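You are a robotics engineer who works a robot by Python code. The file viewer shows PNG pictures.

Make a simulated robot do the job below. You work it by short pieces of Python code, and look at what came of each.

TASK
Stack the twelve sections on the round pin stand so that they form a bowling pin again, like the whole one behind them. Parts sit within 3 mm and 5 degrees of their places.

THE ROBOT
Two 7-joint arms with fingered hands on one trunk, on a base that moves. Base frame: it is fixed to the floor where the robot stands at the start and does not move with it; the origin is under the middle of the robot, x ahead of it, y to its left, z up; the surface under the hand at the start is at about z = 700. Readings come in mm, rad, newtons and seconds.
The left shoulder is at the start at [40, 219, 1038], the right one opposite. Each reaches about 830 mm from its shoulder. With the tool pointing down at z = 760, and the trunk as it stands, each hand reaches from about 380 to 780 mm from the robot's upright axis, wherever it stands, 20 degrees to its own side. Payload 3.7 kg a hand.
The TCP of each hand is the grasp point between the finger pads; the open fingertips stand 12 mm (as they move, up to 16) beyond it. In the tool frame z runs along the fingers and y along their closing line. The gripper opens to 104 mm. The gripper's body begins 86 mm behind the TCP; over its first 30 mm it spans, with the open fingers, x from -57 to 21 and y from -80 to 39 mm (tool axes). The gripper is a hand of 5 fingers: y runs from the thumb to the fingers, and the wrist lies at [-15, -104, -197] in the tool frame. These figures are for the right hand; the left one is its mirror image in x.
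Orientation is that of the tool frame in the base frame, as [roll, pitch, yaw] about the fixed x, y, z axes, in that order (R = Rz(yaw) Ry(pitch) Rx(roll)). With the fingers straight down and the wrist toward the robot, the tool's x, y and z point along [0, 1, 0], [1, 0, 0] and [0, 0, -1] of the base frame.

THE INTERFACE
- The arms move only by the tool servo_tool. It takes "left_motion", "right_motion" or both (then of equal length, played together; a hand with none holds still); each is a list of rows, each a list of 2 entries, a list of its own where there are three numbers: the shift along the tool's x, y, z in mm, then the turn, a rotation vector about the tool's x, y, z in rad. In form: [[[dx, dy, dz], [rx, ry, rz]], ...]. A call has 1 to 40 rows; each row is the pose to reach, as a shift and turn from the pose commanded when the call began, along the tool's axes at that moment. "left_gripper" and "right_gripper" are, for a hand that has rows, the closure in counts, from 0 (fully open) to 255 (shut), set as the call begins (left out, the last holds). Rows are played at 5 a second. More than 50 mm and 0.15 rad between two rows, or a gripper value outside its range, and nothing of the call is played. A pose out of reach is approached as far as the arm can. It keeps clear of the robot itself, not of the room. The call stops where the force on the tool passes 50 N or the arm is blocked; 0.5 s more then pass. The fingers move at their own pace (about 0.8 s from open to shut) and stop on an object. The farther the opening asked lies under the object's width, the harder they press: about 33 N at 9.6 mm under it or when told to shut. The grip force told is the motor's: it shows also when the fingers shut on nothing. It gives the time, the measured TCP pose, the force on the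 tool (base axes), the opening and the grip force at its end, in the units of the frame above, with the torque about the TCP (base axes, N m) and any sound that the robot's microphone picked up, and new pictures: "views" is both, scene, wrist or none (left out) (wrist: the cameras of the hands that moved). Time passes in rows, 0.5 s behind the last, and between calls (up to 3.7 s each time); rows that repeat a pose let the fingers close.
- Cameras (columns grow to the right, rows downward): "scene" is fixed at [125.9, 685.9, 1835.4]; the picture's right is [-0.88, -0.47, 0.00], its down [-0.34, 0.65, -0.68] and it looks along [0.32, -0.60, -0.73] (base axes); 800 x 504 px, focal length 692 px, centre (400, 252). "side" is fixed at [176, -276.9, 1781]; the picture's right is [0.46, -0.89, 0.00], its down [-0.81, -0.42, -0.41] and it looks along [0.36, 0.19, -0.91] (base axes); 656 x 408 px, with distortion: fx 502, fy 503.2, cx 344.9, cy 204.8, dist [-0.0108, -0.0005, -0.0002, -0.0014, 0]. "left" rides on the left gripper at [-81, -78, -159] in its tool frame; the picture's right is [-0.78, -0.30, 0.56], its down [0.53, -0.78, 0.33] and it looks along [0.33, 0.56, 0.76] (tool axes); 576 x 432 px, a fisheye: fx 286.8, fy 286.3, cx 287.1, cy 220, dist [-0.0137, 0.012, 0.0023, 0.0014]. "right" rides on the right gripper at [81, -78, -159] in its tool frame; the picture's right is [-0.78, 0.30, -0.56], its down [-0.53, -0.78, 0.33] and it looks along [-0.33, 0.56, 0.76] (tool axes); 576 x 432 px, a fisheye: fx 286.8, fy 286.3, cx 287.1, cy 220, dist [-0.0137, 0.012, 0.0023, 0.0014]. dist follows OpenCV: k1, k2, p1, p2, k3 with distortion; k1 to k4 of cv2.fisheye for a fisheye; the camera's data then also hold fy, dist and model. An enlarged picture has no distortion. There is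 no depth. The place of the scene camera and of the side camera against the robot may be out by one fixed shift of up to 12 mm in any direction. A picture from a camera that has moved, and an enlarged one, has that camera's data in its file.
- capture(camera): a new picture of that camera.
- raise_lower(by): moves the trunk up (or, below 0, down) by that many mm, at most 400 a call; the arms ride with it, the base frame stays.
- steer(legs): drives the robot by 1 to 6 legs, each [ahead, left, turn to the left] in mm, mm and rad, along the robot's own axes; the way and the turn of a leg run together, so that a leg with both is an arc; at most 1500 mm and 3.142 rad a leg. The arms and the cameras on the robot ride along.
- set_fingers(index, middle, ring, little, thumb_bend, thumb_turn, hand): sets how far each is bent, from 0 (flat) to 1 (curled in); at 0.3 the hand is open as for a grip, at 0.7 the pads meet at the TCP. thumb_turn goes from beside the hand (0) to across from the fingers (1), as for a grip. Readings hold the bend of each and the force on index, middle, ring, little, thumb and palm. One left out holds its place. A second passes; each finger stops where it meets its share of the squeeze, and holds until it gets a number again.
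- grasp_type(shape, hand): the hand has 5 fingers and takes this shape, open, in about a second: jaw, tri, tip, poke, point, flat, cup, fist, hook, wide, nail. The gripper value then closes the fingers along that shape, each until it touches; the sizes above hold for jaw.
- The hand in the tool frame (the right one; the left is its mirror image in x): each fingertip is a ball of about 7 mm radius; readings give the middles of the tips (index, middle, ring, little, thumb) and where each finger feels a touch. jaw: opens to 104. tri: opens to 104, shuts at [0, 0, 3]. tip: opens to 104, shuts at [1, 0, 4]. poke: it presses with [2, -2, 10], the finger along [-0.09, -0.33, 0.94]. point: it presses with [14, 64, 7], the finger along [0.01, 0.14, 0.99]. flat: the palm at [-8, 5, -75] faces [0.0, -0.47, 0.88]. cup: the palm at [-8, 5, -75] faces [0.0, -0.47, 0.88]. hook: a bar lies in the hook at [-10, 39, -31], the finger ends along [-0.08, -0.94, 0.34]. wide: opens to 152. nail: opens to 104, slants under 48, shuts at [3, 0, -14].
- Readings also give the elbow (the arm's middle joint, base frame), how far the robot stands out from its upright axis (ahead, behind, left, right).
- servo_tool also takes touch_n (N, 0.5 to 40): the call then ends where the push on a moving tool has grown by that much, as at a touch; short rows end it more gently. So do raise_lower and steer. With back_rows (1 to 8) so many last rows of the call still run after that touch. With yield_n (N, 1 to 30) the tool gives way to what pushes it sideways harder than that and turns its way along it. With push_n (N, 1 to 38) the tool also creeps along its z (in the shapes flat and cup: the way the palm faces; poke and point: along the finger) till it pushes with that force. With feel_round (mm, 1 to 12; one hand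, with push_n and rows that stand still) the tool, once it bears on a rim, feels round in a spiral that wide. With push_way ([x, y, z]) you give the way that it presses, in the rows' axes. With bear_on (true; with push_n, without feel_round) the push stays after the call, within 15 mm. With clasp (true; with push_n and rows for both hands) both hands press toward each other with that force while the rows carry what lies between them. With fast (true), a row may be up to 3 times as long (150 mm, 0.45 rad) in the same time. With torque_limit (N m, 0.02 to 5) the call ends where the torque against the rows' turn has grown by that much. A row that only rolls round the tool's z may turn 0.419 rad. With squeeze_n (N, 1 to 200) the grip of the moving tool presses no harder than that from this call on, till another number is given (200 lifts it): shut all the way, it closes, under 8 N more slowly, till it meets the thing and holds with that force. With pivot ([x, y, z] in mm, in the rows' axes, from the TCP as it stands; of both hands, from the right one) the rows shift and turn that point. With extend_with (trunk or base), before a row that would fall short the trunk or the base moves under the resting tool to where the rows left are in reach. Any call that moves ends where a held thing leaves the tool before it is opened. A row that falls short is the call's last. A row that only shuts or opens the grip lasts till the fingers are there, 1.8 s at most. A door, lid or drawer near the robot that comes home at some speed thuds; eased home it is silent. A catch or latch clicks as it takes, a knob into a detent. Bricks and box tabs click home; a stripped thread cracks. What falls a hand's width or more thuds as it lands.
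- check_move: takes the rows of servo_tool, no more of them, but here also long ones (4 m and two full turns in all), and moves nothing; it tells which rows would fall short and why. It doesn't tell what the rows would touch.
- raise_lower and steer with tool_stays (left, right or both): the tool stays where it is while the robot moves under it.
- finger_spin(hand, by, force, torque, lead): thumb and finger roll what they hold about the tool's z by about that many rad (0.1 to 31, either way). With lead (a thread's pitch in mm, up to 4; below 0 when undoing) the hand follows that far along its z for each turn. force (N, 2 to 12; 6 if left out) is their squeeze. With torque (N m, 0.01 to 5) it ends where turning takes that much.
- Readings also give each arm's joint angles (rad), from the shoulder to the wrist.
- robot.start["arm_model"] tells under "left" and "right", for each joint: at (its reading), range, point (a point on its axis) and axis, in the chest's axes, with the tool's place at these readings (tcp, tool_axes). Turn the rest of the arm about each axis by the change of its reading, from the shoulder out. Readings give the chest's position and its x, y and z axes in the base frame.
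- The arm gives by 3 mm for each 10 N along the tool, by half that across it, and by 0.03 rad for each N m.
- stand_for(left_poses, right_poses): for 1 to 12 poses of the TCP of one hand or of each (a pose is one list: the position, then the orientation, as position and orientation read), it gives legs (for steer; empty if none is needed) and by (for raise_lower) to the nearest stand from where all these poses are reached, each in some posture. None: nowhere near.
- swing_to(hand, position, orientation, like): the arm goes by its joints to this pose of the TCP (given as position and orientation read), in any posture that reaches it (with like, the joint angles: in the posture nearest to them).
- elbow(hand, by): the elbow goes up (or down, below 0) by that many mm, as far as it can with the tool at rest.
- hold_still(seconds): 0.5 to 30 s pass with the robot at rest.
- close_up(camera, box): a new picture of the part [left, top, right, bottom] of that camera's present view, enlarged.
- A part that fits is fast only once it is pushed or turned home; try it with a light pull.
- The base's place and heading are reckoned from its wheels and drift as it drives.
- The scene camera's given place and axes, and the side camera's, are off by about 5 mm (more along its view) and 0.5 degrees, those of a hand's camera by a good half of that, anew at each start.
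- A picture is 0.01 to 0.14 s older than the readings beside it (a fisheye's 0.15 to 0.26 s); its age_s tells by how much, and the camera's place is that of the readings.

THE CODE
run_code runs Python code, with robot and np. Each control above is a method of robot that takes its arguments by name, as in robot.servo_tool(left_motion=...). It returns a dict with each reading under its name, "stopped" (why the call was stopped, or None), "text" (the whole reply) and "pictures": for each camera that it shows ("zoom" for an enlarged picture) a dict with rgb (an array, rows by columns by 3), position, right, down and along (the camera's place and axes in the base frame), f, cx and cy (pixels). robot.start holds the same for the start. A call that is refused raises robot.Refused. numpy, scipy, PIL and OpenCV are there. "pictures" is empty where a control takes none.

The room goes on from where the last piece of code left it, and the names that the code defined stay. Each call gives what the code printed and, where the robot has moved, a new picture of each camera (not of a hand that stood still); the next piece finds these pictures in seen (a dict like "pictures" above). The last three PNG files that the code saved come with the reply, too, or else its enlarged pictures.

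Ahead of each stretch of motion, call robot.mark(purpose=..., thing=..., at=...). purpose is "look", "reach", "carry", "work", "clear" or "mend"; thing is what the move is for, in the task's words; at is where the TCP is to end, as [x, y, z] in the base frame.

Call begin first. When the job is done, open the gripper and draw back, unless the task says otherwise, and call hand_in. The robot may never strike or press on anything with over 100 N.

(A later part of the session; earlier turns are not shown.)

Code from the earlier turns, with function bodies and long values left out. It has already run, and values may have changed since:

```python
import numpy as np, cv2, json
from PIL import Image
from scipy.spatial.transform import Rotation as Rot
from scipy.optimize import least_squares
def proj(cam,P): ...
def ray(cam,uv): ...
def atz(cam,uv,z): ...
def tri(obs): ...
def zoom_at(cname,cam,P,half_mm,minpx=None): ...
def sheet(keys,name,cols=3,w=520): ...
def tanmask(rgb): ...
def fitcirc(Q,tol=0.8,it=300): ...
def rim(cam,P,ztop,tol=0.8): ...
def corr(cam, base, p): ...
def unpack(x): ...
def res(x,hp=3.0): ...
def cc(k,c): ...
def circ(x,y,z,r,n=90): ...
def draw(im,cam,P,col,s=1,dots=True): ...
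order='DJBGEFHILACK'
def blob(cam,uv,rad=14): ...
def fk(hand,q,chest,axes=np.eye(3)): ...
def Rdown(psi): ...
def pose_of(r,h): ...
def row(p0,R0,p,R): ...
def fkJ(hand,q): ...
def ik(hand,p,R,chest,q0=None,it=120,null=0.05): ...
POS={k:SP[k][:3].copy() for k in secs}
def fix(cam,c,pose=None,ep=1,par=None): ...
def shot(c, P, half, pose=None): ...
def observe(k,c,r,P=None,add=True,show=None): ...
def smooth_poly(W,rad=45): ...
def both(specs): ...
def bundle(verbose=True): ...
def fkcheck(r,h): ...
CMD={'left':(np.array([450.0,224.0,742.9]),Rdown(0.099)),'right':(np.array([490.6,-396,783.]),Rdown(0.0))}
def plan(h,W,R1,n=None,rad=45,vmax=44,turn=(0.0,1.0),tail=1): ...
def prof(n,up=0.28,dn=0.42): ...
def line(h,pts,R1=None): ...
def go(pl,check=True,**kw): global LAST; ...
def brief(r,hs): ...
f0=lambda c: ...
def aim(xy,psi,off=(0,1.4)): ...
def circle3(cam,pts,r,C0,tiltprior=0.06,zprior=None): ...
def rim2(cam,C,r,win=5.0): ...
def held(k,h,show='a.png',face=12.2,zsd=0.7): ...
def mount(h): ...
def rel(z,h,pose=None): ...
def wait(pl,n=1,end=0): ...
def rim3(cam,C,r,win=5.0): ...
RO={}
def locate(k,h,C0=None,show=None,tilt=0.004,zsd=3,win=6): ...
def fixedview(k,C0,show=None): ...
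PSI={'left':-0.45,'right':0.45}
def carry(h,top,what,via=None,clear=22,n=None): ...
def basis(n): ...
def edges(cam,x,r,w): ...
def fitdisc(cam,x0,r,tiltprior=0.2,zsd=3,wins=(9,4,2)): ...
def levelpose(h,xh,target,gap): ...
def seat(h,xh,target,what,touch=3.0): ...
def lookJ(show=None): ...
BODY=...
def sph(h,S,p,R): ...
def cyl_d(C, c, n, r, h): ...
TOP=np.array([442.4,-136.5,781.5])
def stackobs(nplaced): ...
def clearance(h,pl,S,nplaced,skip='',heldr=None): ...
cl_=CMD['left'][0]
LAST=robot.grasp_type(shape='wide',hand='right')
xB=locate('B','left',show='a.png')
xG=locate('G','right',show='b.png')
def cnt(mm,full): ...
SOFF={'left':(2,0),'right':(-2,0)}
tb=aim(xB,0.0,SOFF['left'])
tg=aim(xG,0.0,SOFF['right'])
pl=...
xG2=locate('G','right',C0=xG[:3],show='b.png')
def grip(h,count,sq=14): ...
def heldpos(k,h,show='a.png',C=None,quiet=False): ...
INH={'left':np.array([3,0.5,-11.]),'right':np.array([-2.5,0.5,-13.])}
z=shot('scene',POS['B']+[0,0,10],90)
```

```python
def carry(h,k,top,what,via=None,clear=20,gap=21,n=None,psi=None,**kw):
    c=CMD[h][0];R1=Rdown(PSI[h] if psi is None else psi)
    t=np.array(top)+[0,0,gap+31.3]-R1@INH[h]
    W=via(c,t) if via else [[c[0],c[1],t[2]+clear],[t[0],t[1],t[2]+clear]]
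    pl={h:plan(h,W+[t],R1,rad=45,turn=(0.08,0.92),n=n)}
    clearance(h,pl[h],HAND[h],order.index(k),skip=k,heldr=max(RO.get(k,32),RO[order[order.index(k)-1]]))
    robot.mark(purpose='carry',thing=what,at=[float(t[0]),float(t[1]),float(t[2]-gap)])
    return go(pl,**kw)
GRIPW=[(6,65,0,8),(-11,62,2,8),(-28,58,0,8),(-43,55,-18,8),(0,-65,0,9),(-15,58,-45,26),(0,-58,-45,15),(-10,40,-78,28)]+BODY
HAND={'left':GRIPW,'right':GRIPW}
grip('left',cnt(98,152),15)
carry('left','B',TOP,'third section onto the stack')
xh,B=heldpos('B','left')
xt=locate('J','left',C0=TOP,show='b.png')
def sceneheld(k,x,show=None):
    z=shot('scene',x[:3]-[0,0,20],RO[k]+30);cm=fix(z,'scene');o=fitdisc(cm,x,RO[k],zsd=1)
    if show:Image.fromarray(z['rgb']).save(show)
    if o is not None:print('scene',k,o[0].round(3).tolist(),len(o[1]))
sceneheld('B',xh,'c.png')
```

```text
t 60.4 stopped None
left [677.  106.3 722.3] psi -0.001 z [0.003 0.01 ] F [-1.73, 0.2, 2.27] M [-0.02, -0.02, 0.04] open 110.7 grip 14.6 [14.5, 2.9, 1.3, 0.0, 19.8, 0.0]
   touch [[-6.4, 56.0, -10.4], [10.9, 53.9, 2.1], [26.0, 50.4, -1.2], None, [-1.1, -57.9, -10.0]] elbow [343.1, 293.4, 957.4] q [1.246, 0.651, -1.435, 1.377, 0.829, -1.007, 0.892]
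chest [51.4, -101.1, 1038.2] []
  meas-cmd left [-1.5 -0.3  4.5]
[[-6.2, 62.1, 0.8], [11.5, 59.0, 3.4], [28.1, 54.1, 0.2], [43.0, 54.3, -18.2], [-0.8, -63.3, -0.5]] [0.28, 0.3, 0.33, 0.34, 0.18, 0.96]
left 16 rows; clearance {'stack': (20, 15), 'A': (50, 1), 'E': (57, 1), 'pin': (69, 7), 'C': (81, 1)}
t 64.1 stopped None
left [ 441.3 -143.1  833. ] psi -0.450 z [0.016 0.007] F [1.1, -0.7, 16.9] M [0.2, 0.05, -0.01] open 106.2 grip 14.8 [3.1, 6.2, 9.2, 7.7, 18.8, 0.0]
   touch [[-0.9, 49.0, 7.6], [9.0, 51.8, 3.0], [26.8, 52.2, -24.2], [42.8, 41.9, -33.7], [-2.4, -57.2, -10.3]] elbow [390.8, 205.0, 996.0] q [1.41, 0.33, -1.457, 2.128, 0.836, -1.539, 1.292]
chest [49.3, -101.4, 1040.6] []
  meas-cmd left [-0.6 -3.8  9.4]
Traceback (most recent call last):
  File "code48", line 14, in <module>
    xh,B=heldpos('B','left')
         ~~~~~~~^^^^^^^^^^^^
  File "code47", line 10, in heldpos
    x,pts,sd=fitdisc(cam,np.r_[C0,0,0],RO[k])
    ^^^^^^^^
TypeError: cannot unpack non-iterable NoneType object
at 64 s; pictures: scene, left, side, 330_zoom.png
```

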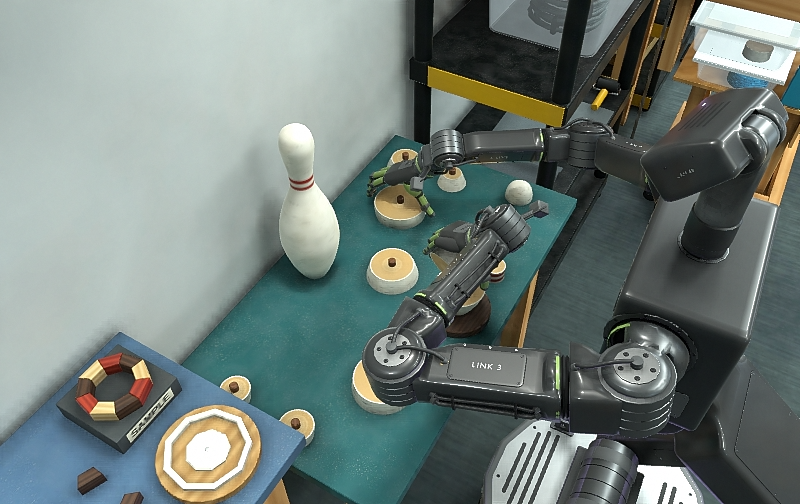

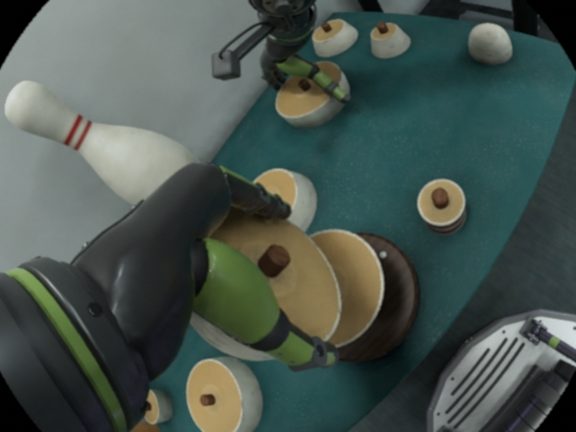

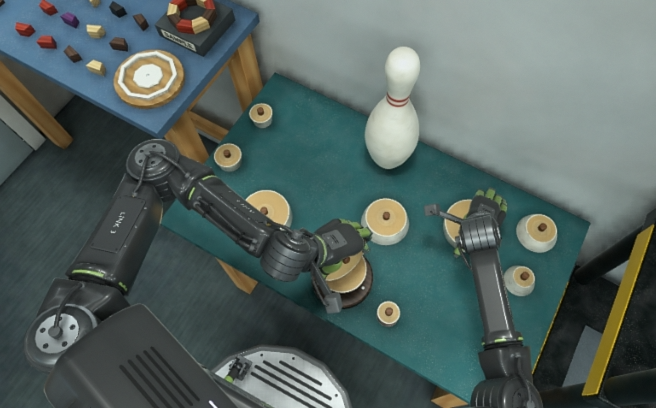

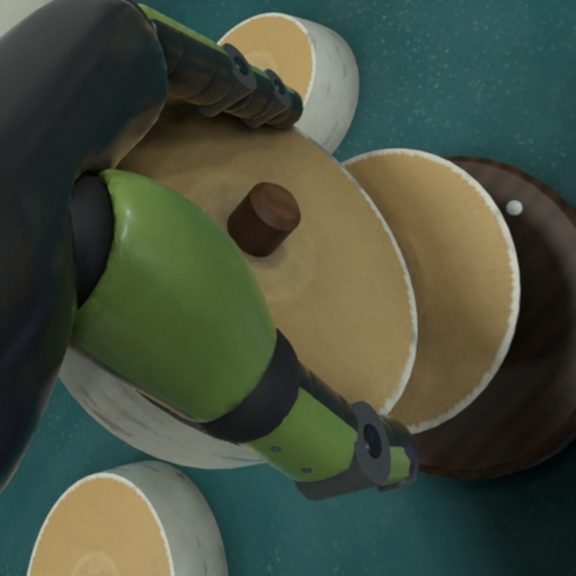

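```python
p,R=CMD['left'];print(LAST['left_fingertips'],LAST['left_bend'])
zl_=shot('left',p+R@[0,0,-5],85,(p,R));cl=rel(zl_,'left')
best=[]
for ang in(0.5,0.7,0.9,1.1):
  for ax in(-0.2,0,0.2):
    n=R@Rot.from_rotvec([ax,ang,0]).apply([0,0,-1]);C0=p+R@[0,-3,-8]
    o=fitdisc(cl,np.r_[C0,n[0]/n[2],n[1]/n[2]],RO['B'],tiltprior=5,zsd=10)
    if o is not None:best.append((len(o[1]),o))
best.sort(key=lambda t:-t[0])
for nb,o in best[:3]:print(nb,o[0].round(3).tolist(),o[2].round(2),'in tool',(R.T@(o[0][:3]-p)).round(1),(R.T@basis(o[0][3:])[2]).round(2))
x=best[0][1][0];e1,e2,n=basis(x[3:]);a_=np.linspace(0,6.28,70);ring=np.outer(np.cos(a_),e1)+np.outer(np.sin(a_),e2)
def ov(cam):
    im=np.clip(255*(cam['rgb']/255.)**0.8,0,255).astype(np.uint8)
    draw(im,cam,x[:3]+RO['B']*ring,(255,0,0));draw(im,cam,x[:3]-31.3*n+RO['J']*ring,(0,0,255));draw(im,cam,x[:3]+14*n+6*ring[::4],(255,255,0));draw(im,cam,circ(*TOP,RO['J'],60),(0,255,0));return im
Image.fromarray(ov(cl)).save('a.png')
Image.fromarray(ov(fix(shot('scene',TOP+[0,0,30],100),'scene'))).save('b.png')
Image.fromarray(ov(fix(shot('side',TOP+[0,0,30],100),'side'))).save('c.png')
```

```text
[[-6.3, 50.3, 5.9], [11.4, 55.9, 3.9], [28.2, 56.2, 0.7], [43.9, 56.1, -18.9], [-2.8, -61.3, 0.2]] [0.35, 0.32, 0.33, 0.31, 0.38, 0.96]
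38 [447.692, -132.522, 831.527, -1.171, -2.526] [2.82 1.85 9.38 0.13 0.16] in tool [ 8.6  2.2 -8. ] [-0.94  0.02 -0.34]
at 64 s; pictures: a.png, b.png, c.png
```

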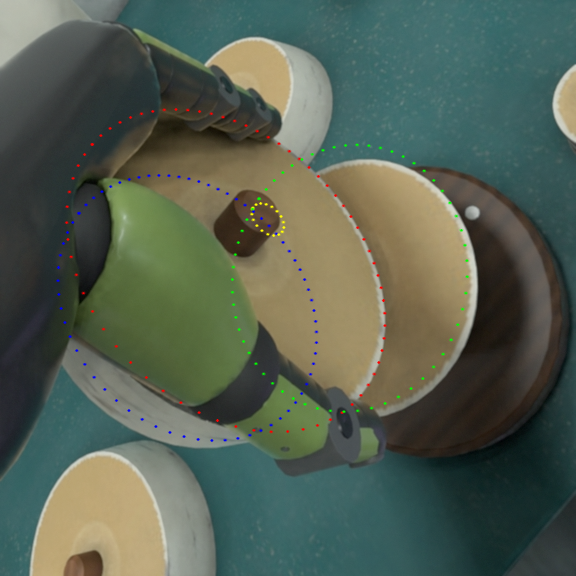

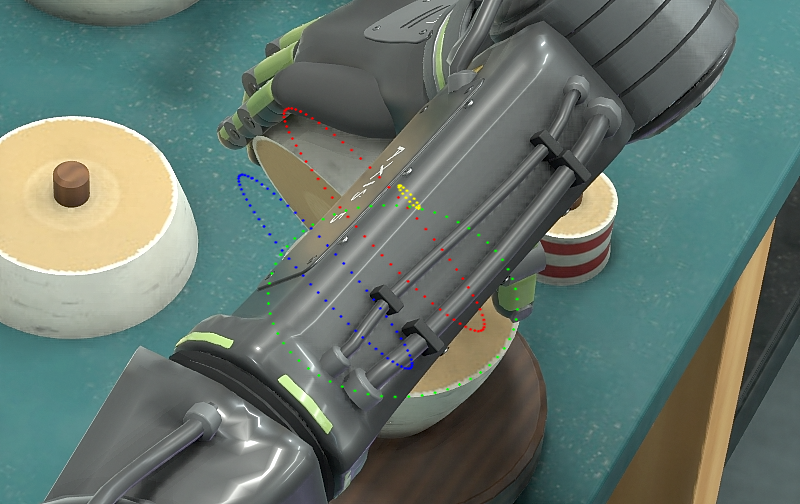

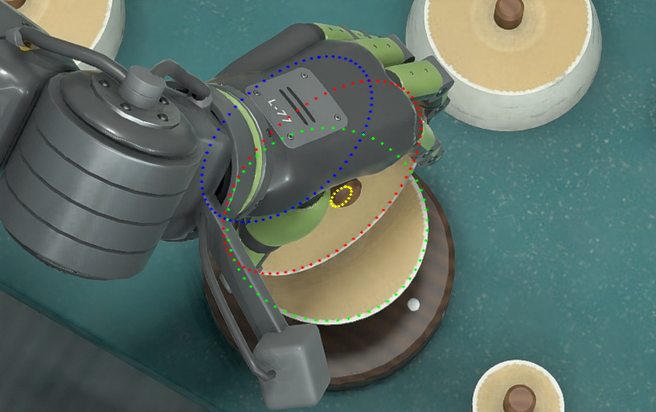

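```python
def rv_basis(v):
    Rm=Rot.from_rotvec([v[0],v[1],0]).as_matrix();return Rm[:,0],Rm[:,1],Rm[:,2]
def multifit(cams_,x0,r,extra=(),wins=(8,4,2.5)):
    x=np.array(x0,float)
    for w in wins:
        n=rv_basis(x[3:])[2];xx=np.r_[x[:3],n[0]/n[2],n[1]/n[2]]
        PTS=[edges(c,xx,r,w) for c in cams_]
        def f(x,only=False):
            e1,e2,n=rv_basis(x[3:]);o=[]
            for c,pts in zip(cams_,PTS):
                if len(pts)<5:o.append(np.zeros(0));continue
                d=ray(c,pts);Q=c['position']+d*(((x[:3]-c['position'])@n)/(d@n))[:,None]
                o.append((np.linalg.norm(Q-x[:3],axis=1)-r)/0.3)
            if only:return o
            for c,uv,hgt,wt in extra:o.append((proj(c,x[:3]+hgt*n)[0]-uv)*wt)
            return np.concatenate(o)
        for fs in(10,2):x=least_squares(f,x,loss='cauchy',f_scale=fs).x
    print('pts',[(int((np.abs(o)<2).sum()),len(o)) for o in f(x,True)],[ (proj(c,x[:3]+hgt*rv_basis(x[3:])[2])[0]-uv).round(1) for c,uv,hgt,wt in extra])
    return x
pm,Rm=pose_of(LAST,'left')
cl=rel(zl_,'left',(pm,Rm));csd=fix(shot('side',TOP+[0,0,30],100),'side');csc=fix(shot('scene',TOP+[0,0,30],100),'scene')
n0=Rm@np.array([-0.87,0,-0.5]);v0=np.cross([0,0,1],n0);v0=v0/np.linalg.norm(v0)*np.arccos(n0[2])
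xb=multifit([cl,csd],np.r_[pm+Rm@[0,-2,-9],v0[:2]],RO['B'],extra=[(cl,np.array([256,211.]),14,1.0)])
e1,e2,n=rv_basis(xb[3:]);x=xb;ring=np.outer(np.cos(a_),e1)+np.outer(np.sin(a_),e2)
print(xb.round(3),'n',n.round(3),'tilt deg',np.degrees(np.arccos(n[2])).round(1),'in tool',(Rm.T@(xb[:3]-pm)).round(1),(Rm.T@n).round(3))
for nm,t in zip('imrlt',LAST['left_touch']):
    d=pm+Rm@np.array(t)-xb[:3];print(nm,'depth',round(-d@n,1),'radius',round(np.linalg.norm(d-(d@n)*n),1))
lowT=xb[:3]+RO['B']*ring;lowB=xb[:3]-31.3*n+RO['J']*ring;print('low top rim',lowT[lowT[:,2].argmin()].round(1),'low bottom rim',lowB[lowB[:,2].argmin()].round(1))
Image.fromarray(ov(cl)).save('a.png');Image.fromarray(ov(csc)).save('b.png');Image.fromarray(ov(csd)).save('c.png')
```

```text
pts [(27, 33), (0, 0)] [array([-0.5, -0.3])]
[ 4.41427e+02 -1.39139e+02  8.60383e+02  2.32300e+00  5.00000e-01] n [ 0.146 -0.677 -0.721] tilt deg 136.2 in tool [  4.   -1.3 -27.4] [-0.556  0.417  0.719]
i depth -48.8 radius 37.3
m depth -41.2 radius 45.5
r depth -11.9 radius 57.0
l depth 8.1 radius 57.9
t depth 7.5 radius 58.3
low top rim [432.  -98.1 820. ] low bottom rim [428.7 -82.3 847.9]
at 64 s; pictures: a.png, b.png, c.png
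```

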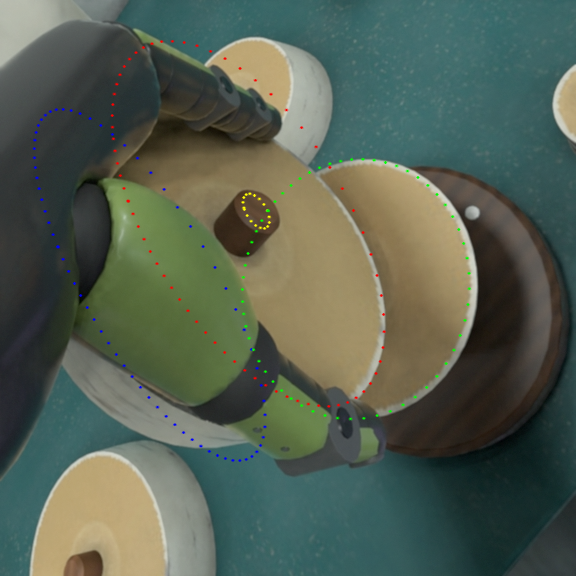

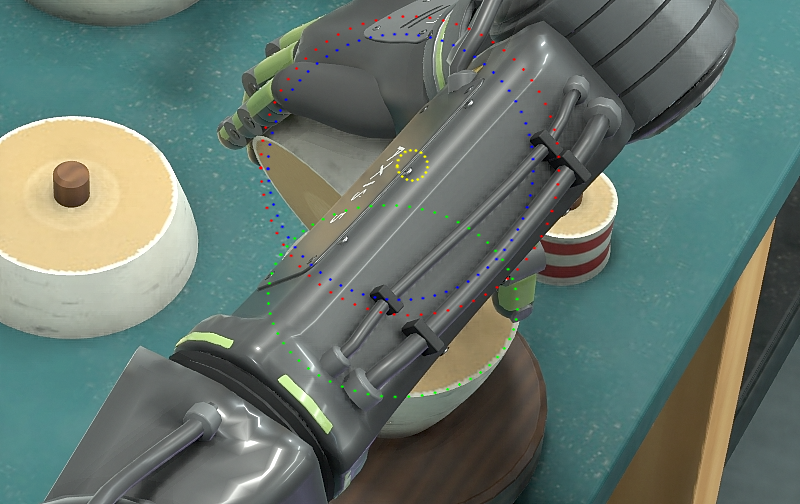

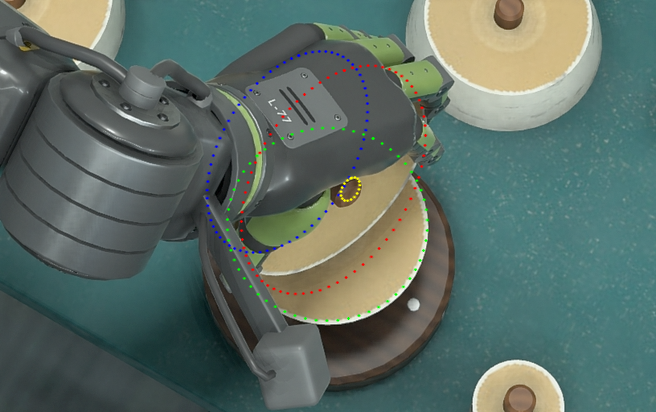

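```python
MAN=[(cl,[(280,142),(310,166),(340,202),(365,245),(380,290),(384,325),(376,365),(361,393)],0,RO['B']),
     (csd,[(262,275),(300,271),(340,253),(380,221),(410,178)],0,RO['B']),
     (csc,[(256,139),(253,160),(270,191),(300,223),(290,151),(330,184),(350,204)],-31.3,RO['J'])]
PEG=[(cl,(256,211),14),(csd,(347,195),14)]
aa=np.linspace(0,2*np.pi,720)
def f(x):
    e1,e2,n=rv_basis(x[3:]);rg=np.outer(np.cos(aa),e1)+np.outer(np.sin(aa),e2);o=[]
    for c,pts,hg,r_ in MAN:
        U=proj(c,x[:3]+hg*n+r_*rg);T_=np.gradient(U,axis=0);T_/=np.linalg.norm(T_,axis=1,keepdims=True)
        for q in pts:
            i=np.linalg.norm(U-q,axis=1).argmin();d=U[i]-q;o.append(d[0]*T_[i,1]-d[1]*T_[i,0])
    for c,uv,hg in PEG:o+=list(proj(c,x[:3]+hg*n)[0]-uv)
    return np.array(o)
s=least_squares(f,np.r_[pm+Rm@[0,-2,-9],v0[:2]],diff_step=1e-4,x_scale=[1,1,1,.02,.02]);xb=s.x;print(s.fun.round(1))
e1,e2,n=rv_basis(xb[3:]);x=xb;ring=np.outer(np.cos(a_),e1)+np.outer(np.sin(a_),e2)
print(xb.round(3),'n',n.round(3),'tilt deg',np.degrees(np.arccos(n[2])).round(1),'in tool',(Rm.T@(xb[:3]-pm)).round(1),(Rm.T@n).round(3))
for nm,t in zip('imrlt',LAST['left_touch']):
    d=pm+Rm@np.array(t)-xb[:3];print(nm,'depth',round(-d@n,1),'radius',round(np.linalg.norm(d-(d@n)*n),1))
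for nm,t in zip('imrlt',LAST['left_fingertips']):
    d=pm+Rm@np.array(t)-xb[:3];print(nm,'tip depth',round(-d@n,1),'radius',round(np.linalg.norm(d-(d@n)*n),1))
lowT=xb[:3]+RO['B']*ring;lowB=xb[:3]-31.3*n+RO['J']*ring;print('low top rim',lowT[lowT[:,2].argmin()].round(1),'low bottom rim',lowB[lowB[:,2].argmin()].round(1))
Image.fromarray(ov(cl)).save('a.png');Image.fromarray(ov(csc)).save('b.png');Image.fromarray(ov(csd)).save('c.png')
```

```text
[ 2.5  2.6  0.6 -0.6 -0.9 -0.2 -0.5  0.6  1.  -0.4  0.7  2.2  0.8  0.7
 -2.9 -3.9  0.3 -1.9 -1.6 -1.1  1.8 -2.2  2.6 -0.1]
[ 4.44404e+02 -1.38391e+02  8.50427e+02  1.14600e+00 -4.73000e-01] n [-0.361 -0.874  0.325] tilt deg 71.0 in tool [  5.8   0.9 -17.3] [-0.94   0.059 -0.336]
i depth -0.8 radius 54.5
m depth 6.8 radius 54.4
r depth 14.4 radius 53.9
l depth 26.8 radius 50.9
t depth -1.9 radius 59.1
i tip depth -6.5 radius 55.5
m tip depth 9.2 radius 58.5
r tip depth 23.9 radius 57.5
l tip depth 32.0 radius 58.9
t tip depth 1.5 radius 65.2
low top rim [ 434.9 -154.9  795.3] low bottom rim [ 447.4 -125.4  792.4]
at 64 s; pictures: a.png, b.png, c.png
```

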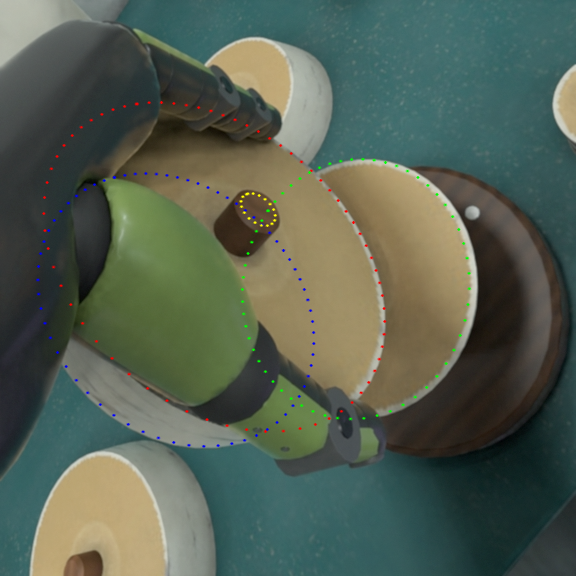

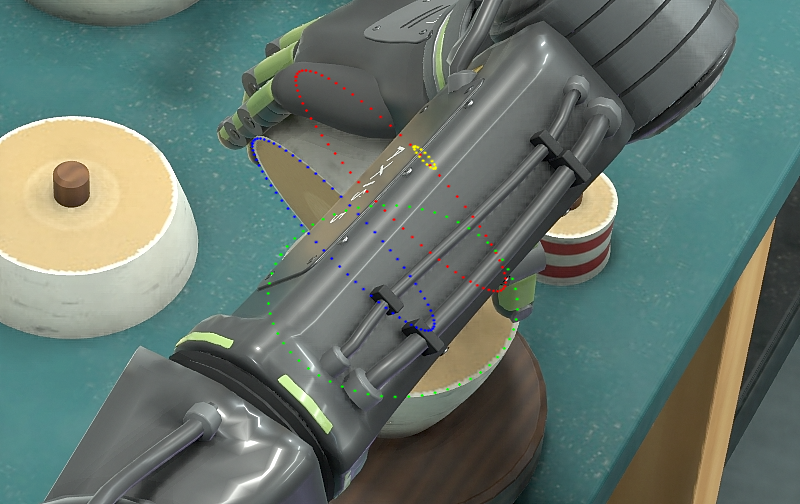

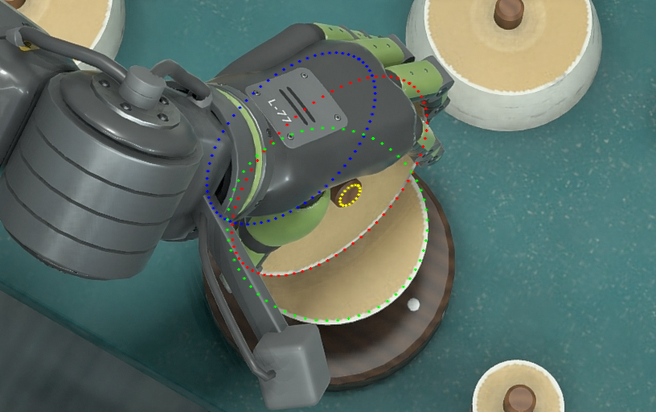

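```python
CMD['left']=(CMD['left'][0]+[-1.5,-0.8,4.5],CMD['left'][1])
c=CMD['left'][0].copy()
robot.mark(purpose='mend',thing='third section rolled in the grip: lift it off the stack',at=list(map(float,c+[0,0,12])))
r=go(line('left',[c+[0,0,d] for d in(2,5,9,12,12)]),check=False)
p,R=CMD['left'];print(LAST['left_fingertips'])
tb_=Rm.T@(xb[:3]-pm);nb_=Rm.T@rv_basis(xb[3:])[2]
n=R@nb_;x=np.r_[p+R@tb_,0,0];e1=np.cross(n,[0,0,1]);e1/=np.linalg.norm(e1);e2=np.cross(n,e1);ring=np.outer(np.cos(a_),e1)+np.outer(np.sin(a_),e2)
cl=rel(shot('left',p+R@[0,0,-5],85,(p,R)),'left');csd=fix(shot('side',TOP+[0,0,40],100),'side');csc=fix(shot('scene',TOP+[0,0,40],100),'scene')
Image.fromarray(ov(cl)).save('a.png');Image.fromarray(ov(csc)).save('b.png');Image.fromarray(ov(csd)).save('c.png')
```

```text
t 66.0 stopped stopped in row 5 (left hand): the held thing left the tool; the commanded pose is now the measured one
left [ 441.5 -141.4  836.6] psi -0.451 z [0.002 0.009] F [-0.1, -0.8, 0.2] M [0.04, 0.0, 0.03] open 93.9 grip 0.1 [0.0, 0.0, 0.1, 0.0, 0.0, 0.0]
   touch None elbow [391.6, 203.3, 995.8] q [1.417, 0.33, -1.445, 2.126, 0.86, -1.548, 1.286]
chest [52.5, -101.9, 1041.1] ['stopped in row 5 (left hand): the held thing left the tool; the commanded pose is now the measured one']
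  meas-cmd left [ 1.1 -1.3  0. ]
[[-5.9, 55.2, 3.8], [11.4, 55.9, 3.9], [27.3, 55.7, 0.9], [42.7, 54.9, -17.9], [1.0, -56.9, 2.7]]
at 66 s; pictures: scene, left, side, a.png, b.png, c.png
```

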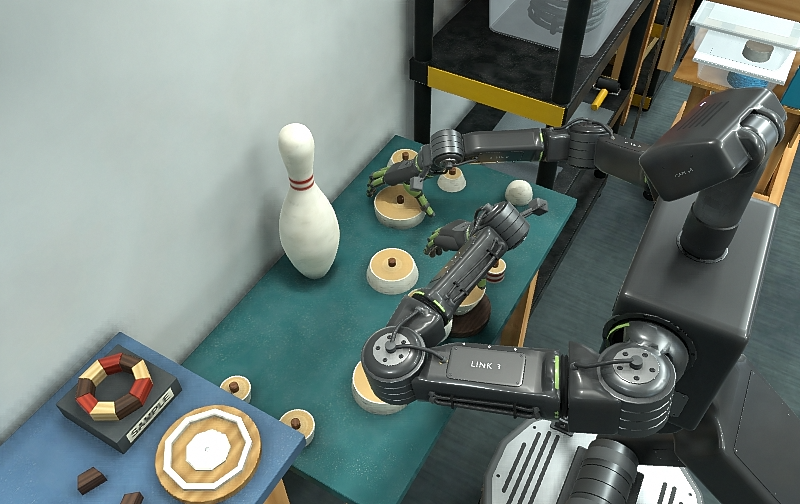

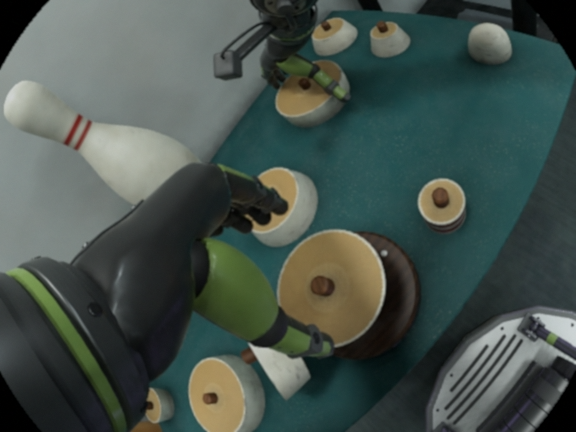

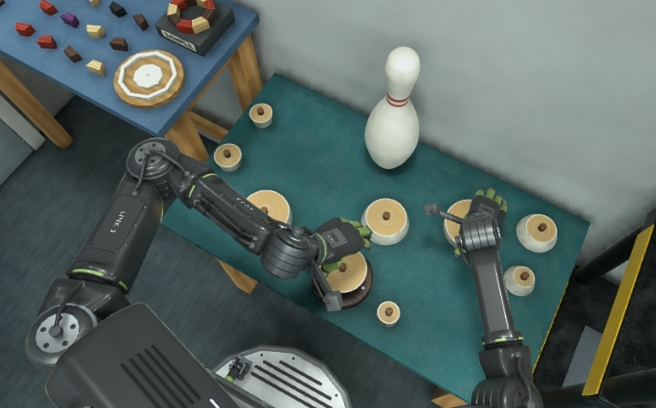

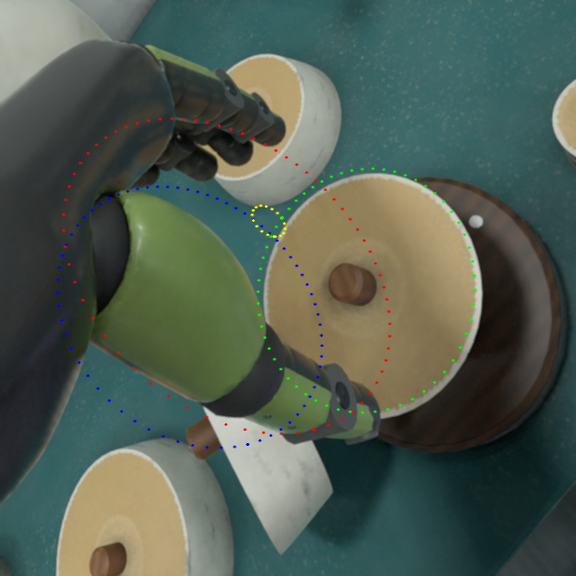

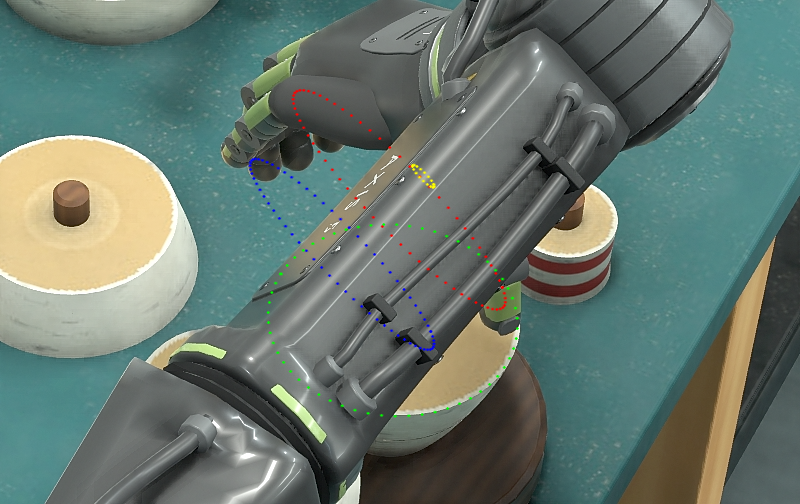

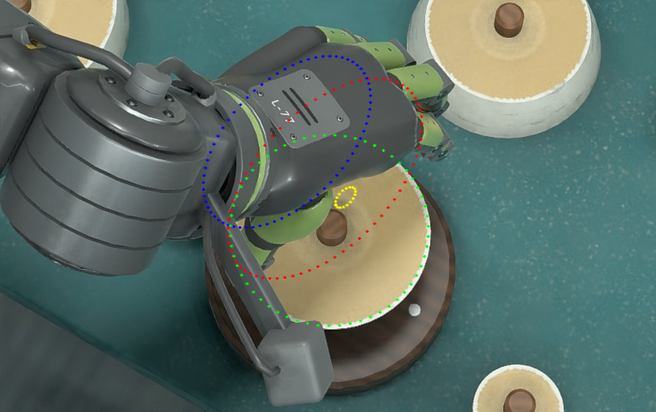

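```python
r=robot.capture(camera='left');print(r['text']);Image.fromarray(r['pictures']['left']['rgb']).save('a.png')
p,R=CMD['left']
zb_=shot('left',np.array([470,-20,745.]),100,(p,R));Image.fromarray(np.clip(255*(zb_['rgb']/255.)**0.8,0,255).astype(np.uint8)).save('b.png')
r=robot.capture(camera='right');Image.fromarray(r['pictures']['right']['rgb']).save('c.png')
```

```text
taken
at 66 s; pictures: a.png, b.png, c.png
```

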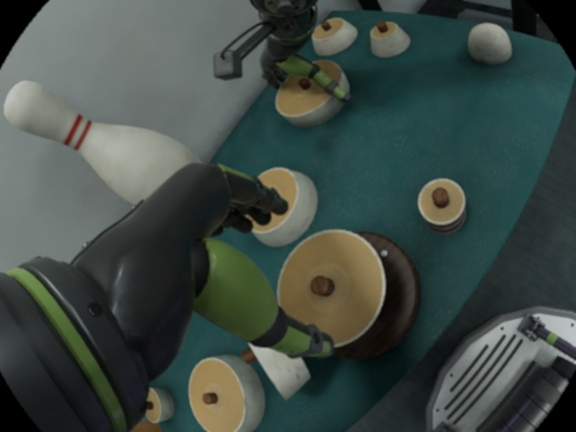

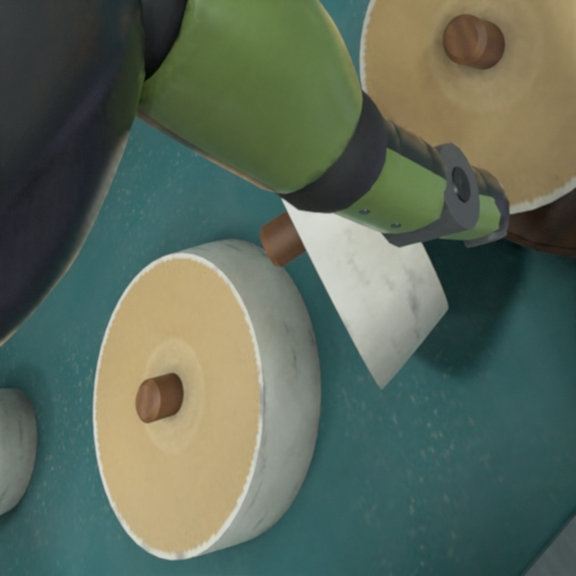

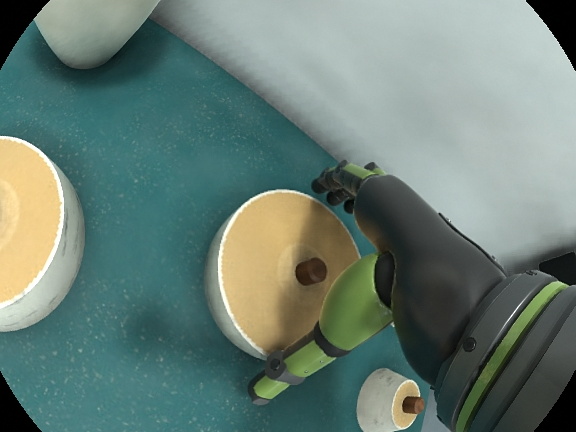

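```python
cb=rel(zb_,'left')
def f(x):
    e1,e2,n=rv_basis(x[3:]);rg=np.outer(np.cos(aa),e1)+np.outer(np.sin(aa),e2)
    T3=x[:3]+RO['B']*rg;B3=x[:3]-31.3*n+RO['J']*rg;U=proj(cb,T3);V=proj(cb,B3)
    d=np.array([381-284,388-200.]);d/=np.linalg.norm(d);nn=np.array([-d[1],d[0]])
    o=list(U[(U@d).argmax()]-[381,388])+list(V[(V@d).argmax()]-[448,307])+list(proj(cb,x[:3]+14*n)[0]-[272,244])
    o+=[((U-[284,200])@nn).max()*1.0,(min(T3[:,2].min(),B3[:,2].min())-699.5)*2]
    return np.array(o)
n0=np.array([0.35,0.7,0.62]);v0=np.cross([0,0,1],n0);v0=v0/np.linalg.norm(v0)*np.arccos(n0[2])
s=least_squares(f,np.r_[465,-15,755,v0[:2]],diff_step=1e-3,x_scale=[1,1,1,.02,.02]);xb=s.x;print(s.fun.round(1))
e1,e2,n=rv_basis(xb[3:]);x=xb;ring=np.outer(np.cos(a_),e1)+np.outer(np.sin(a_),e2)
print(xb[:3].round(1),'n',n.round(3),'tilt',np.degrees(np.arccos(n[2])).round(1),'azimuth',np.degrees(np.arctan2(n[1],n[0])).round(1))
lowT=xb[:3]+RO['B']*ring;lowB=xb[:3]-31.3*n+RO['J']*ring
print('top rim low/high',lowT[lowT[:,2].argmin()].round(1),lowT[lowT[:,2].argmax()].round(1),'bottom rim low/high',lowB[lowB[:,2].argmin()].round(1),lowB[lowB[:,2].argmax()].round(1))
for nm,P in(('stand edge',circ(442,-137,718,67.5,180)),('J rim',circ(*TOP,RO['J'],180)),('E rim',circ(*POS['E'],56,180)),('E foot',circ(POS['E'][0],POS['E'][1],700,60,180))):
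    d=cyl_d(P,xb[:3],n,54,31.3);print(nm,d.min().round(1),P[d.argmin()].round(0))
Image.fromarray(ov(cb)).save('a.png');Image.fromarray(ov(fix(shot('scene',xb[:3],110),'scene'))).save('b.png');Image.fromarray(ov(fix(shot('side',xb[:3],110),'side'))).save('c.png')
xt=locate('J','left',C0=TOP);locate('E','left')
```

```text
[ 1.2 -2.5 -1.8  2.1  1.2  0.7  0.2  1. ]
[465.7 -33.8 759.5] n [0.147 0.826 0.544] tilt 57.0 azimuth 79.9
top rim low/high [472.9  -2.9 710.6] [461.  -65.2 808.5] bottom rim low/high [467.4 -32.8 700. ] [457. -87. 785.]
stand edge 23.4 [453. -70. 718.]
J rim 2.5 [451. -87. 782.]
E rim 41.8 [479.  32. 732.]
E foot 36.6 [479.  28. 700.]
J left at [ 439.6 -136.1  779.4] tilt [-0.001  0.008] sd [0.12 0.05 0.28] | flat [ 438.6 -136.5] -1.0 n 109 | in tool [ 3.3 -2.5 57.2] | camdata-cmd [ 1.7 -3.1  0.3]
E left at [489.3  87.7 728.3] tilt [0.001 0.009] sd [0.32 0.41 0.44] | flat [487.2  83.6] -2.4 n 109 | in tool [226.5 -55.1 108.3] | camdata-cmd [ 1.7 -3.1  0.3]
at 66 s; pictures: a.png, b.png, c.png
```

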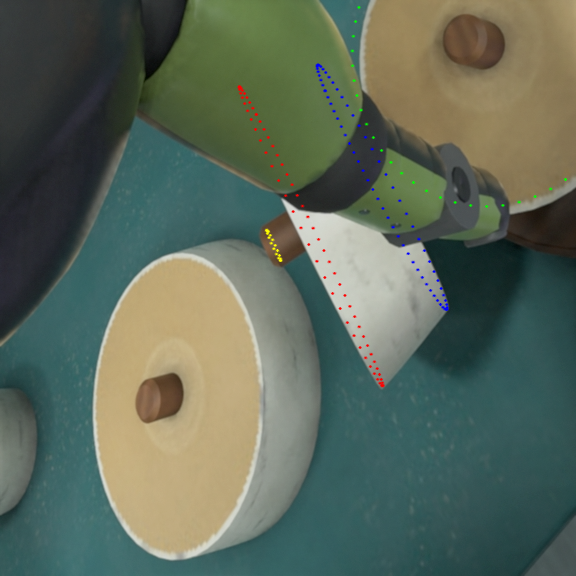

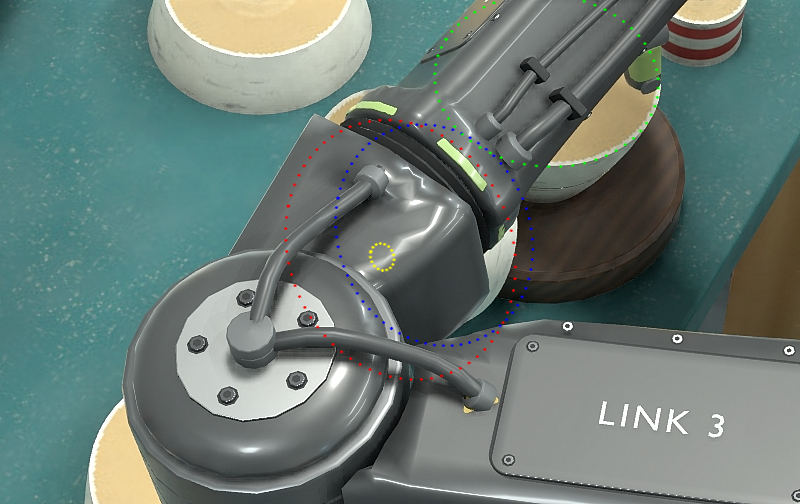

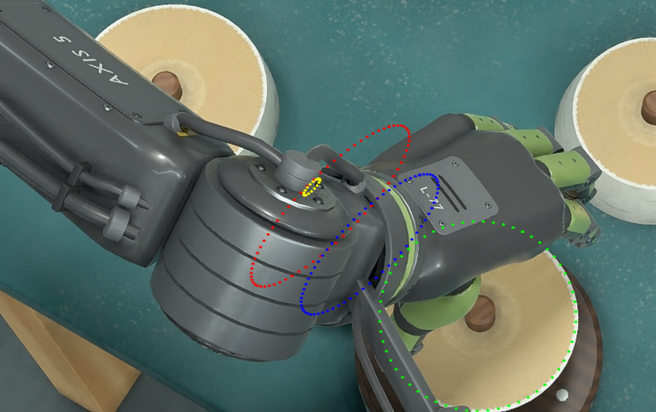

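```python
robot.mark(purpose='mend',thing='third section leaning beside the stack: pinch its peg',at=[473,10,810])
LAST=robot.grasp_type(shape='tip',hand='left');print(LAST['left_fingertips'],LAST['left_bend'],LAST['left_opening'])
def Rtilt(n,alpha):
    h=np.array([n[0],n[1],0]);h/=np.linalg.norm(h)
    z=-np.sin(alpha)*h+[0,0,-np.cos(alpha)];y=np.cross(h,[0,0,1]);return np.c_[np.cross(y,z),y,z]
nB=rv_basis(xb[3:])[2];R1=Rtilt(nB,np.radians(40));print(R1.round(2))
pre=xb[:3]+8*nB+[4,0,0]-R1@[0,0,4.5+50]
c=CMD['left'][0];cr_=CMD['right'][0]
pl=both({'left':dict(W=[[c[0],c[1]+10,868],[pre[0]+5,pre[1]+15,868],pre],R1=R1,rad=45,turn=(0.15,0.9)),
         'right':dict(W=[[cr_[0],cr_[1],750],[xG2[0],xG2[1],778]],R1=Rdown(0.0),rad=15)})
TIP=[(0,30,3,8),(0,-30,3,9),(3,42,-25,10),(6,48,-50,11),(2,-45,-30,12),(5,-45,-55,15),(-10,15,-48,25),(-28,12,-52,25),(-42,10,-60,18),(-10,40,-78,26)]+BODY
clearance('left',pl['left'],TIP,2,skip='B')
print('B clearance',[round((cyl_d(C,xb[:3],nB,58,31)-r_).min()) for C,r_ in (sph('left',TIP,p_,R_) for p_,R_ in zip(pl['left']['P'],pl['left']['R']))])
r=go(pl,left_gripper=cnt(44,104))
LAST=robot.grasp_type(shape='tip',hand='right')
print(LAST['left_fingertips'],LAST['right_fingertips'])
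p,R=CMD['left']
cl=rel(shot('left',xb[:3],85,(p,R)),'left');csd=fix(shot('side',xb[:3],100),'side');csc=fix(shot('scene',xb[:3],100),'scene')
Image.fromarray(ov(cl)).save('a.png');Image.fromarray(ov(csc)).save('b.png');Image.fromarray(ov(csd)).save('c.png')
```

```text
[[0.2, 57.8, 1.5], [9.1, -2.9, -42.7], [25.1, -7.7, -51.8], [36.9, -9.9, -55.8], [0.2, -60.4, 1.3]] [0.3, 0.9, 0.93, 0.92, 0.34, 0.97] 98.3
[[ 0.13  0.98 -0.11]
 [ 0.75 -0.18 -0.63]
 [-0.64  0.   -0.77]]
left 12 rows; clearance {'stack': (38, 0), 'E': (59, 11), 'blue': (106, 11), 'F': (126, 0), 'L': (135, 0)}
B clearance [58, 63, 63, 55, 51, 58, 72, 78, 68, 56, 50, 49]
t 69.7 stopped None
left [478.1   5.1 808.5] psi -0.179 z [-0.114 -0.629] F [-0.2, 0.6, 0.0] M [0.0, 0.02, -0.01] open 42.2 grip 0.1 [0.0, 0.0, 0.1, 0.0, 0.0, 0.1]
   touch None elbow [222.6, 392.0, 950.8] q [0.953, 1.101, -1.159, 2.159, 1.124, -0.693, 1.121]
right [ 682.1 -339.3  776.7] psi -0.001 z [-0.004 -0.002] F [0.3, 0.7, 0.3] M [0.01, 0.0, 0.0] open 142.9 grip 0.0 [0.0, 0.0, 0.0, 0.0, 0.0, 0.0]
   touch None elbow [328.5, -503.6, 940.4] q [1.14, 0.682, -1.066, 1.4, -2.316, 1.196, -2.491]
chest [50.9, -100.2, 1037.0] []
  meas-cmd left [ 1.1 -2.2  2.9]
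  meas-cmd right [-1.1  0.8 -1.3]
[[0.4, 28.8, 4.9], [8.5, -2.9, -47.0], [25.4, -7.3, -54.6], [35.5, -7.7, -61.1], [0.1, -30.2, 2.8]] [[0.0, 58.8, 2.2], [-9.2, -2.9, -41.9], [-24.4, -6.7, -52.4], [-36.9, -9.2, -54.2], [0.9, -60.4, 0.4]]
at 71 s; pictures: scene, right, left, side, a.png, b.png, c.png
```

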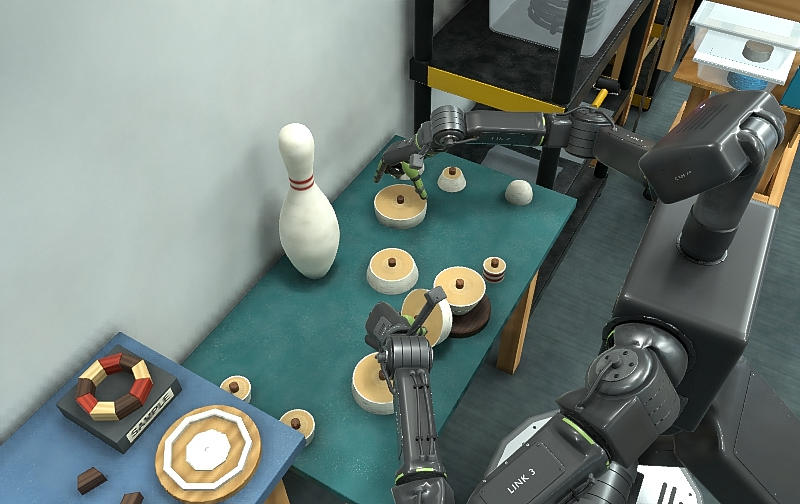

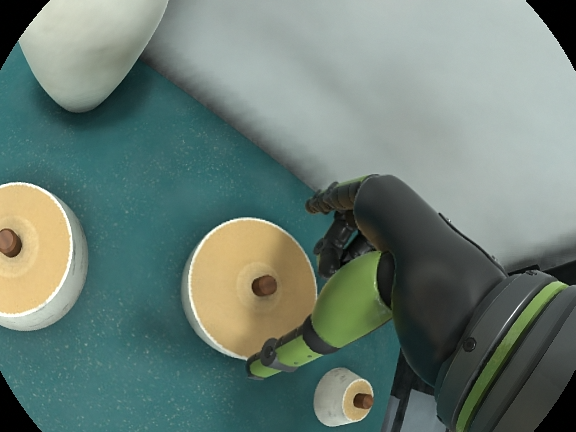

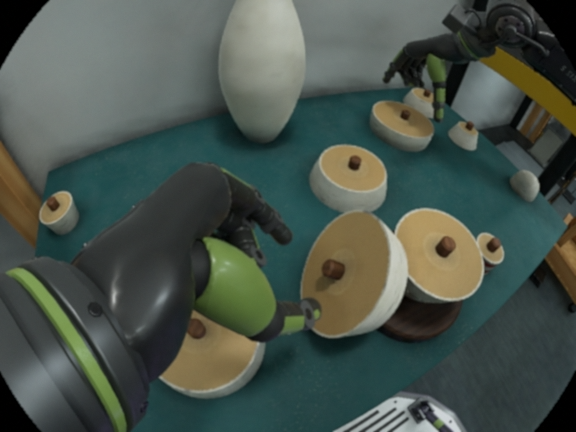

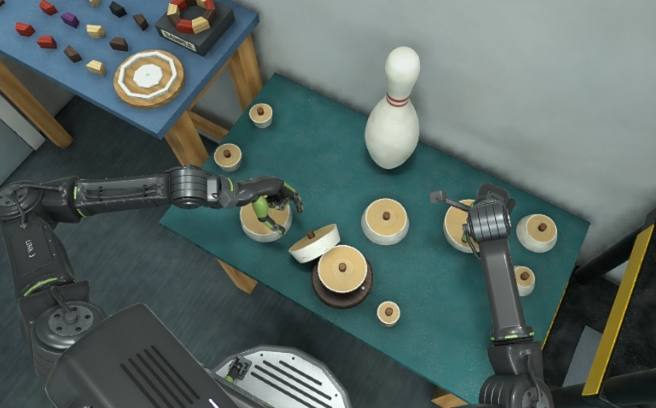

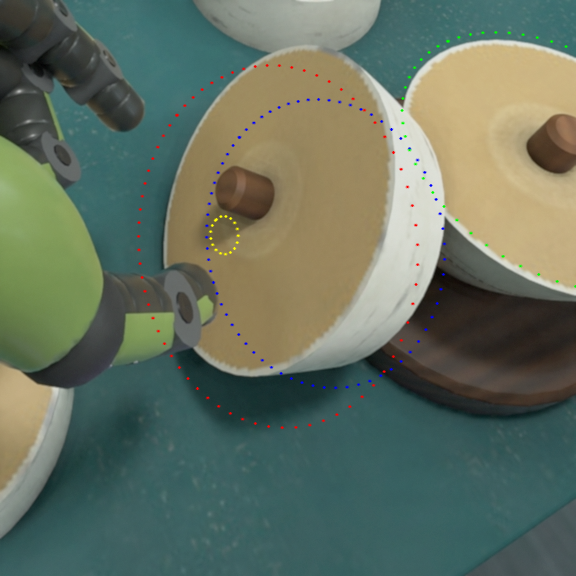

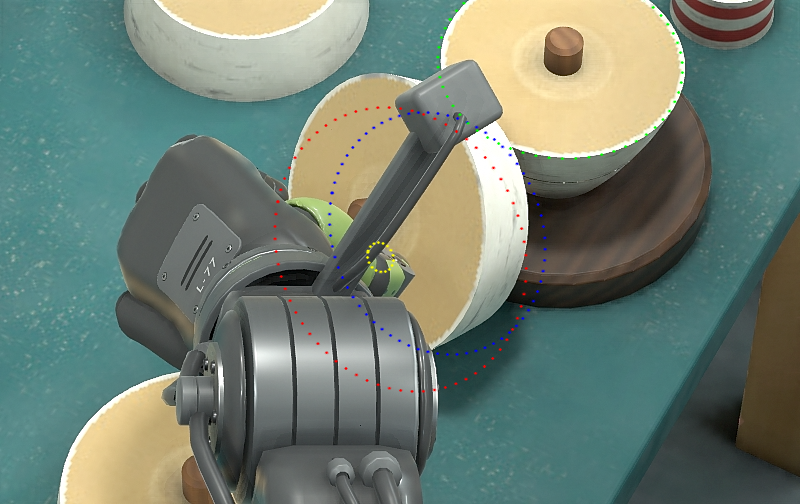

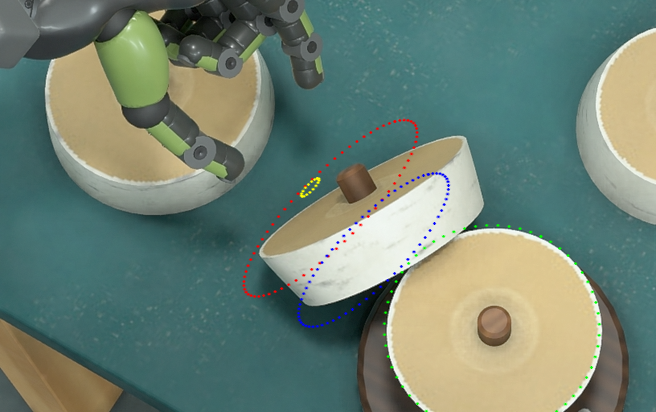

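```python
def manfit(MAN,PEG,x0):
    def f(x):
        e1,e2,n=rv_basis(x[3:]);rg=np.outer(np.cos(aa),e1)+np.outer(np.sin(aa),e2);o=[]
        for c,pts,hg,r_ in MAN:
            U=proj(c,x[:3]+hg*n+r_*rg);T_=np.gradient(U,axis=0);T_/=np.linalg.norm(T_,axis=1,keepdims=True)
            for q in pts:
                i=np.linalg.norm(U-q,axis=1).argmin();d=U[i]-q;o.append(d[0]*T_[i,1]-d[1]*T_[i,0])
        for c,uv,hg in PEG:o+=list(proj(c,x[:3]+hg*n)[0]-uv)
        return np.array(o)
    s=least_squares(f,x0,diff_step=1e-4,x_scale=[1,1,1,.02,.02]);print(s.fun.round(1));return s.x
def report(xb):
    n=rv_basis(xb[3:])[2];print(xb[:3].round(1),'n',n.round(3),'tilt',np.degrees(np.arccos(n[2])).round(1),'azimuth',np.degrees(np.arctan2(n[1],n[0])).round(1))
xl=manfit([(cl,[(310,46),(260,66),(200,130),(165,230),(200,355),(250,376),(330,335),(380,255),(394,170),(370,80)],0,RO['B'])],[(cl,(231,188),14)],np.r_[478,-42,760,xb[3:]]);report(xl)
xs=manfit([(csd,[(260,252),(280,228),(330,192),(400,153),(460,137),(440,170),(370,217),(300,251)],0,RO['B']),(csc,[(380,73),(320,100),(290,165),(483,240),(460,315)],0,RO['B'])],[(csd,(351,174),14)],xl);report(xs)
o=fitdisc(cl,np.r_[xl[:3],rv_basis(xl[3:])[2][:2]/rv_basis(xl[3:])[2][2]],RO['B'],tiltprior=50,zsd=20,wins=(4,2.5));nL=basis(o[0][3:])[2];print('auto',o[0][:3].round(1),nL.round(3),len(o[1]),o[2].round(2))
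x=xl;e1,e2,n=rv_basis(xl[3:]);ring=np.outer(np.cos(a_),e1)+np.outer(np.sin(a_),e2)
lowT=x[:3]+RO['B']*ring;lowB=x[:3]-31.3*n+RO['J']*ring
print('top rim low/high',lowT[lowT[:,2].argmin()].round(1),lowT[lowT[:,2].argmax()].round(1),'bottom rim low/high',lowB[lowB[:,2].argmin()].round(1),lowB[lowB[:,2].argmax()].round(1))
cl=rel(shot('left',xb[:3],85,(p,R)),'left');Image.fromarray(ov(cl)).save('a.png')
x=xs;e1,e2,n=rv_basis(xs[3:]);ring=np.outer(np.cos(a_),e1)+np.outer(np.sin(a_),e2);Image.fromarray(ov(csd)).save('c.png')
```

```text
[ 2.1 -1.5 -0.4  1.6 -0.3  0.3 -0.2  0.8 -1.3 -0.5 -1.5 -0.3]
[476.8 -45.9 755.5] n [0.446 0.752 0.485] tilt 61.0 azimuth 59.3
[ 0.6 -0.3  0.2  1.7 -1.4 -1.8 -0.1  1.5  0.3  0.4 -0.4 -0.8 -2.1 -0.
 -3.4]
[479.1 -46.3 758.8] n [0.433 0.754 0.493] tilt 60.4 azimuth 60.1
auto [477.  -44.7 757.3] [0.429 0.763 0.483] 73 [0.09 0.14 0.27 0.01 0.01]
top rim low/high [493.  -22.6 704.6] [462.8 -70.5 806.5] bottom rim low/high [476.9 -49.1 696. ] [450.7 -90.8 784.6]
at 71 s; pictures: a.png, c.png
```

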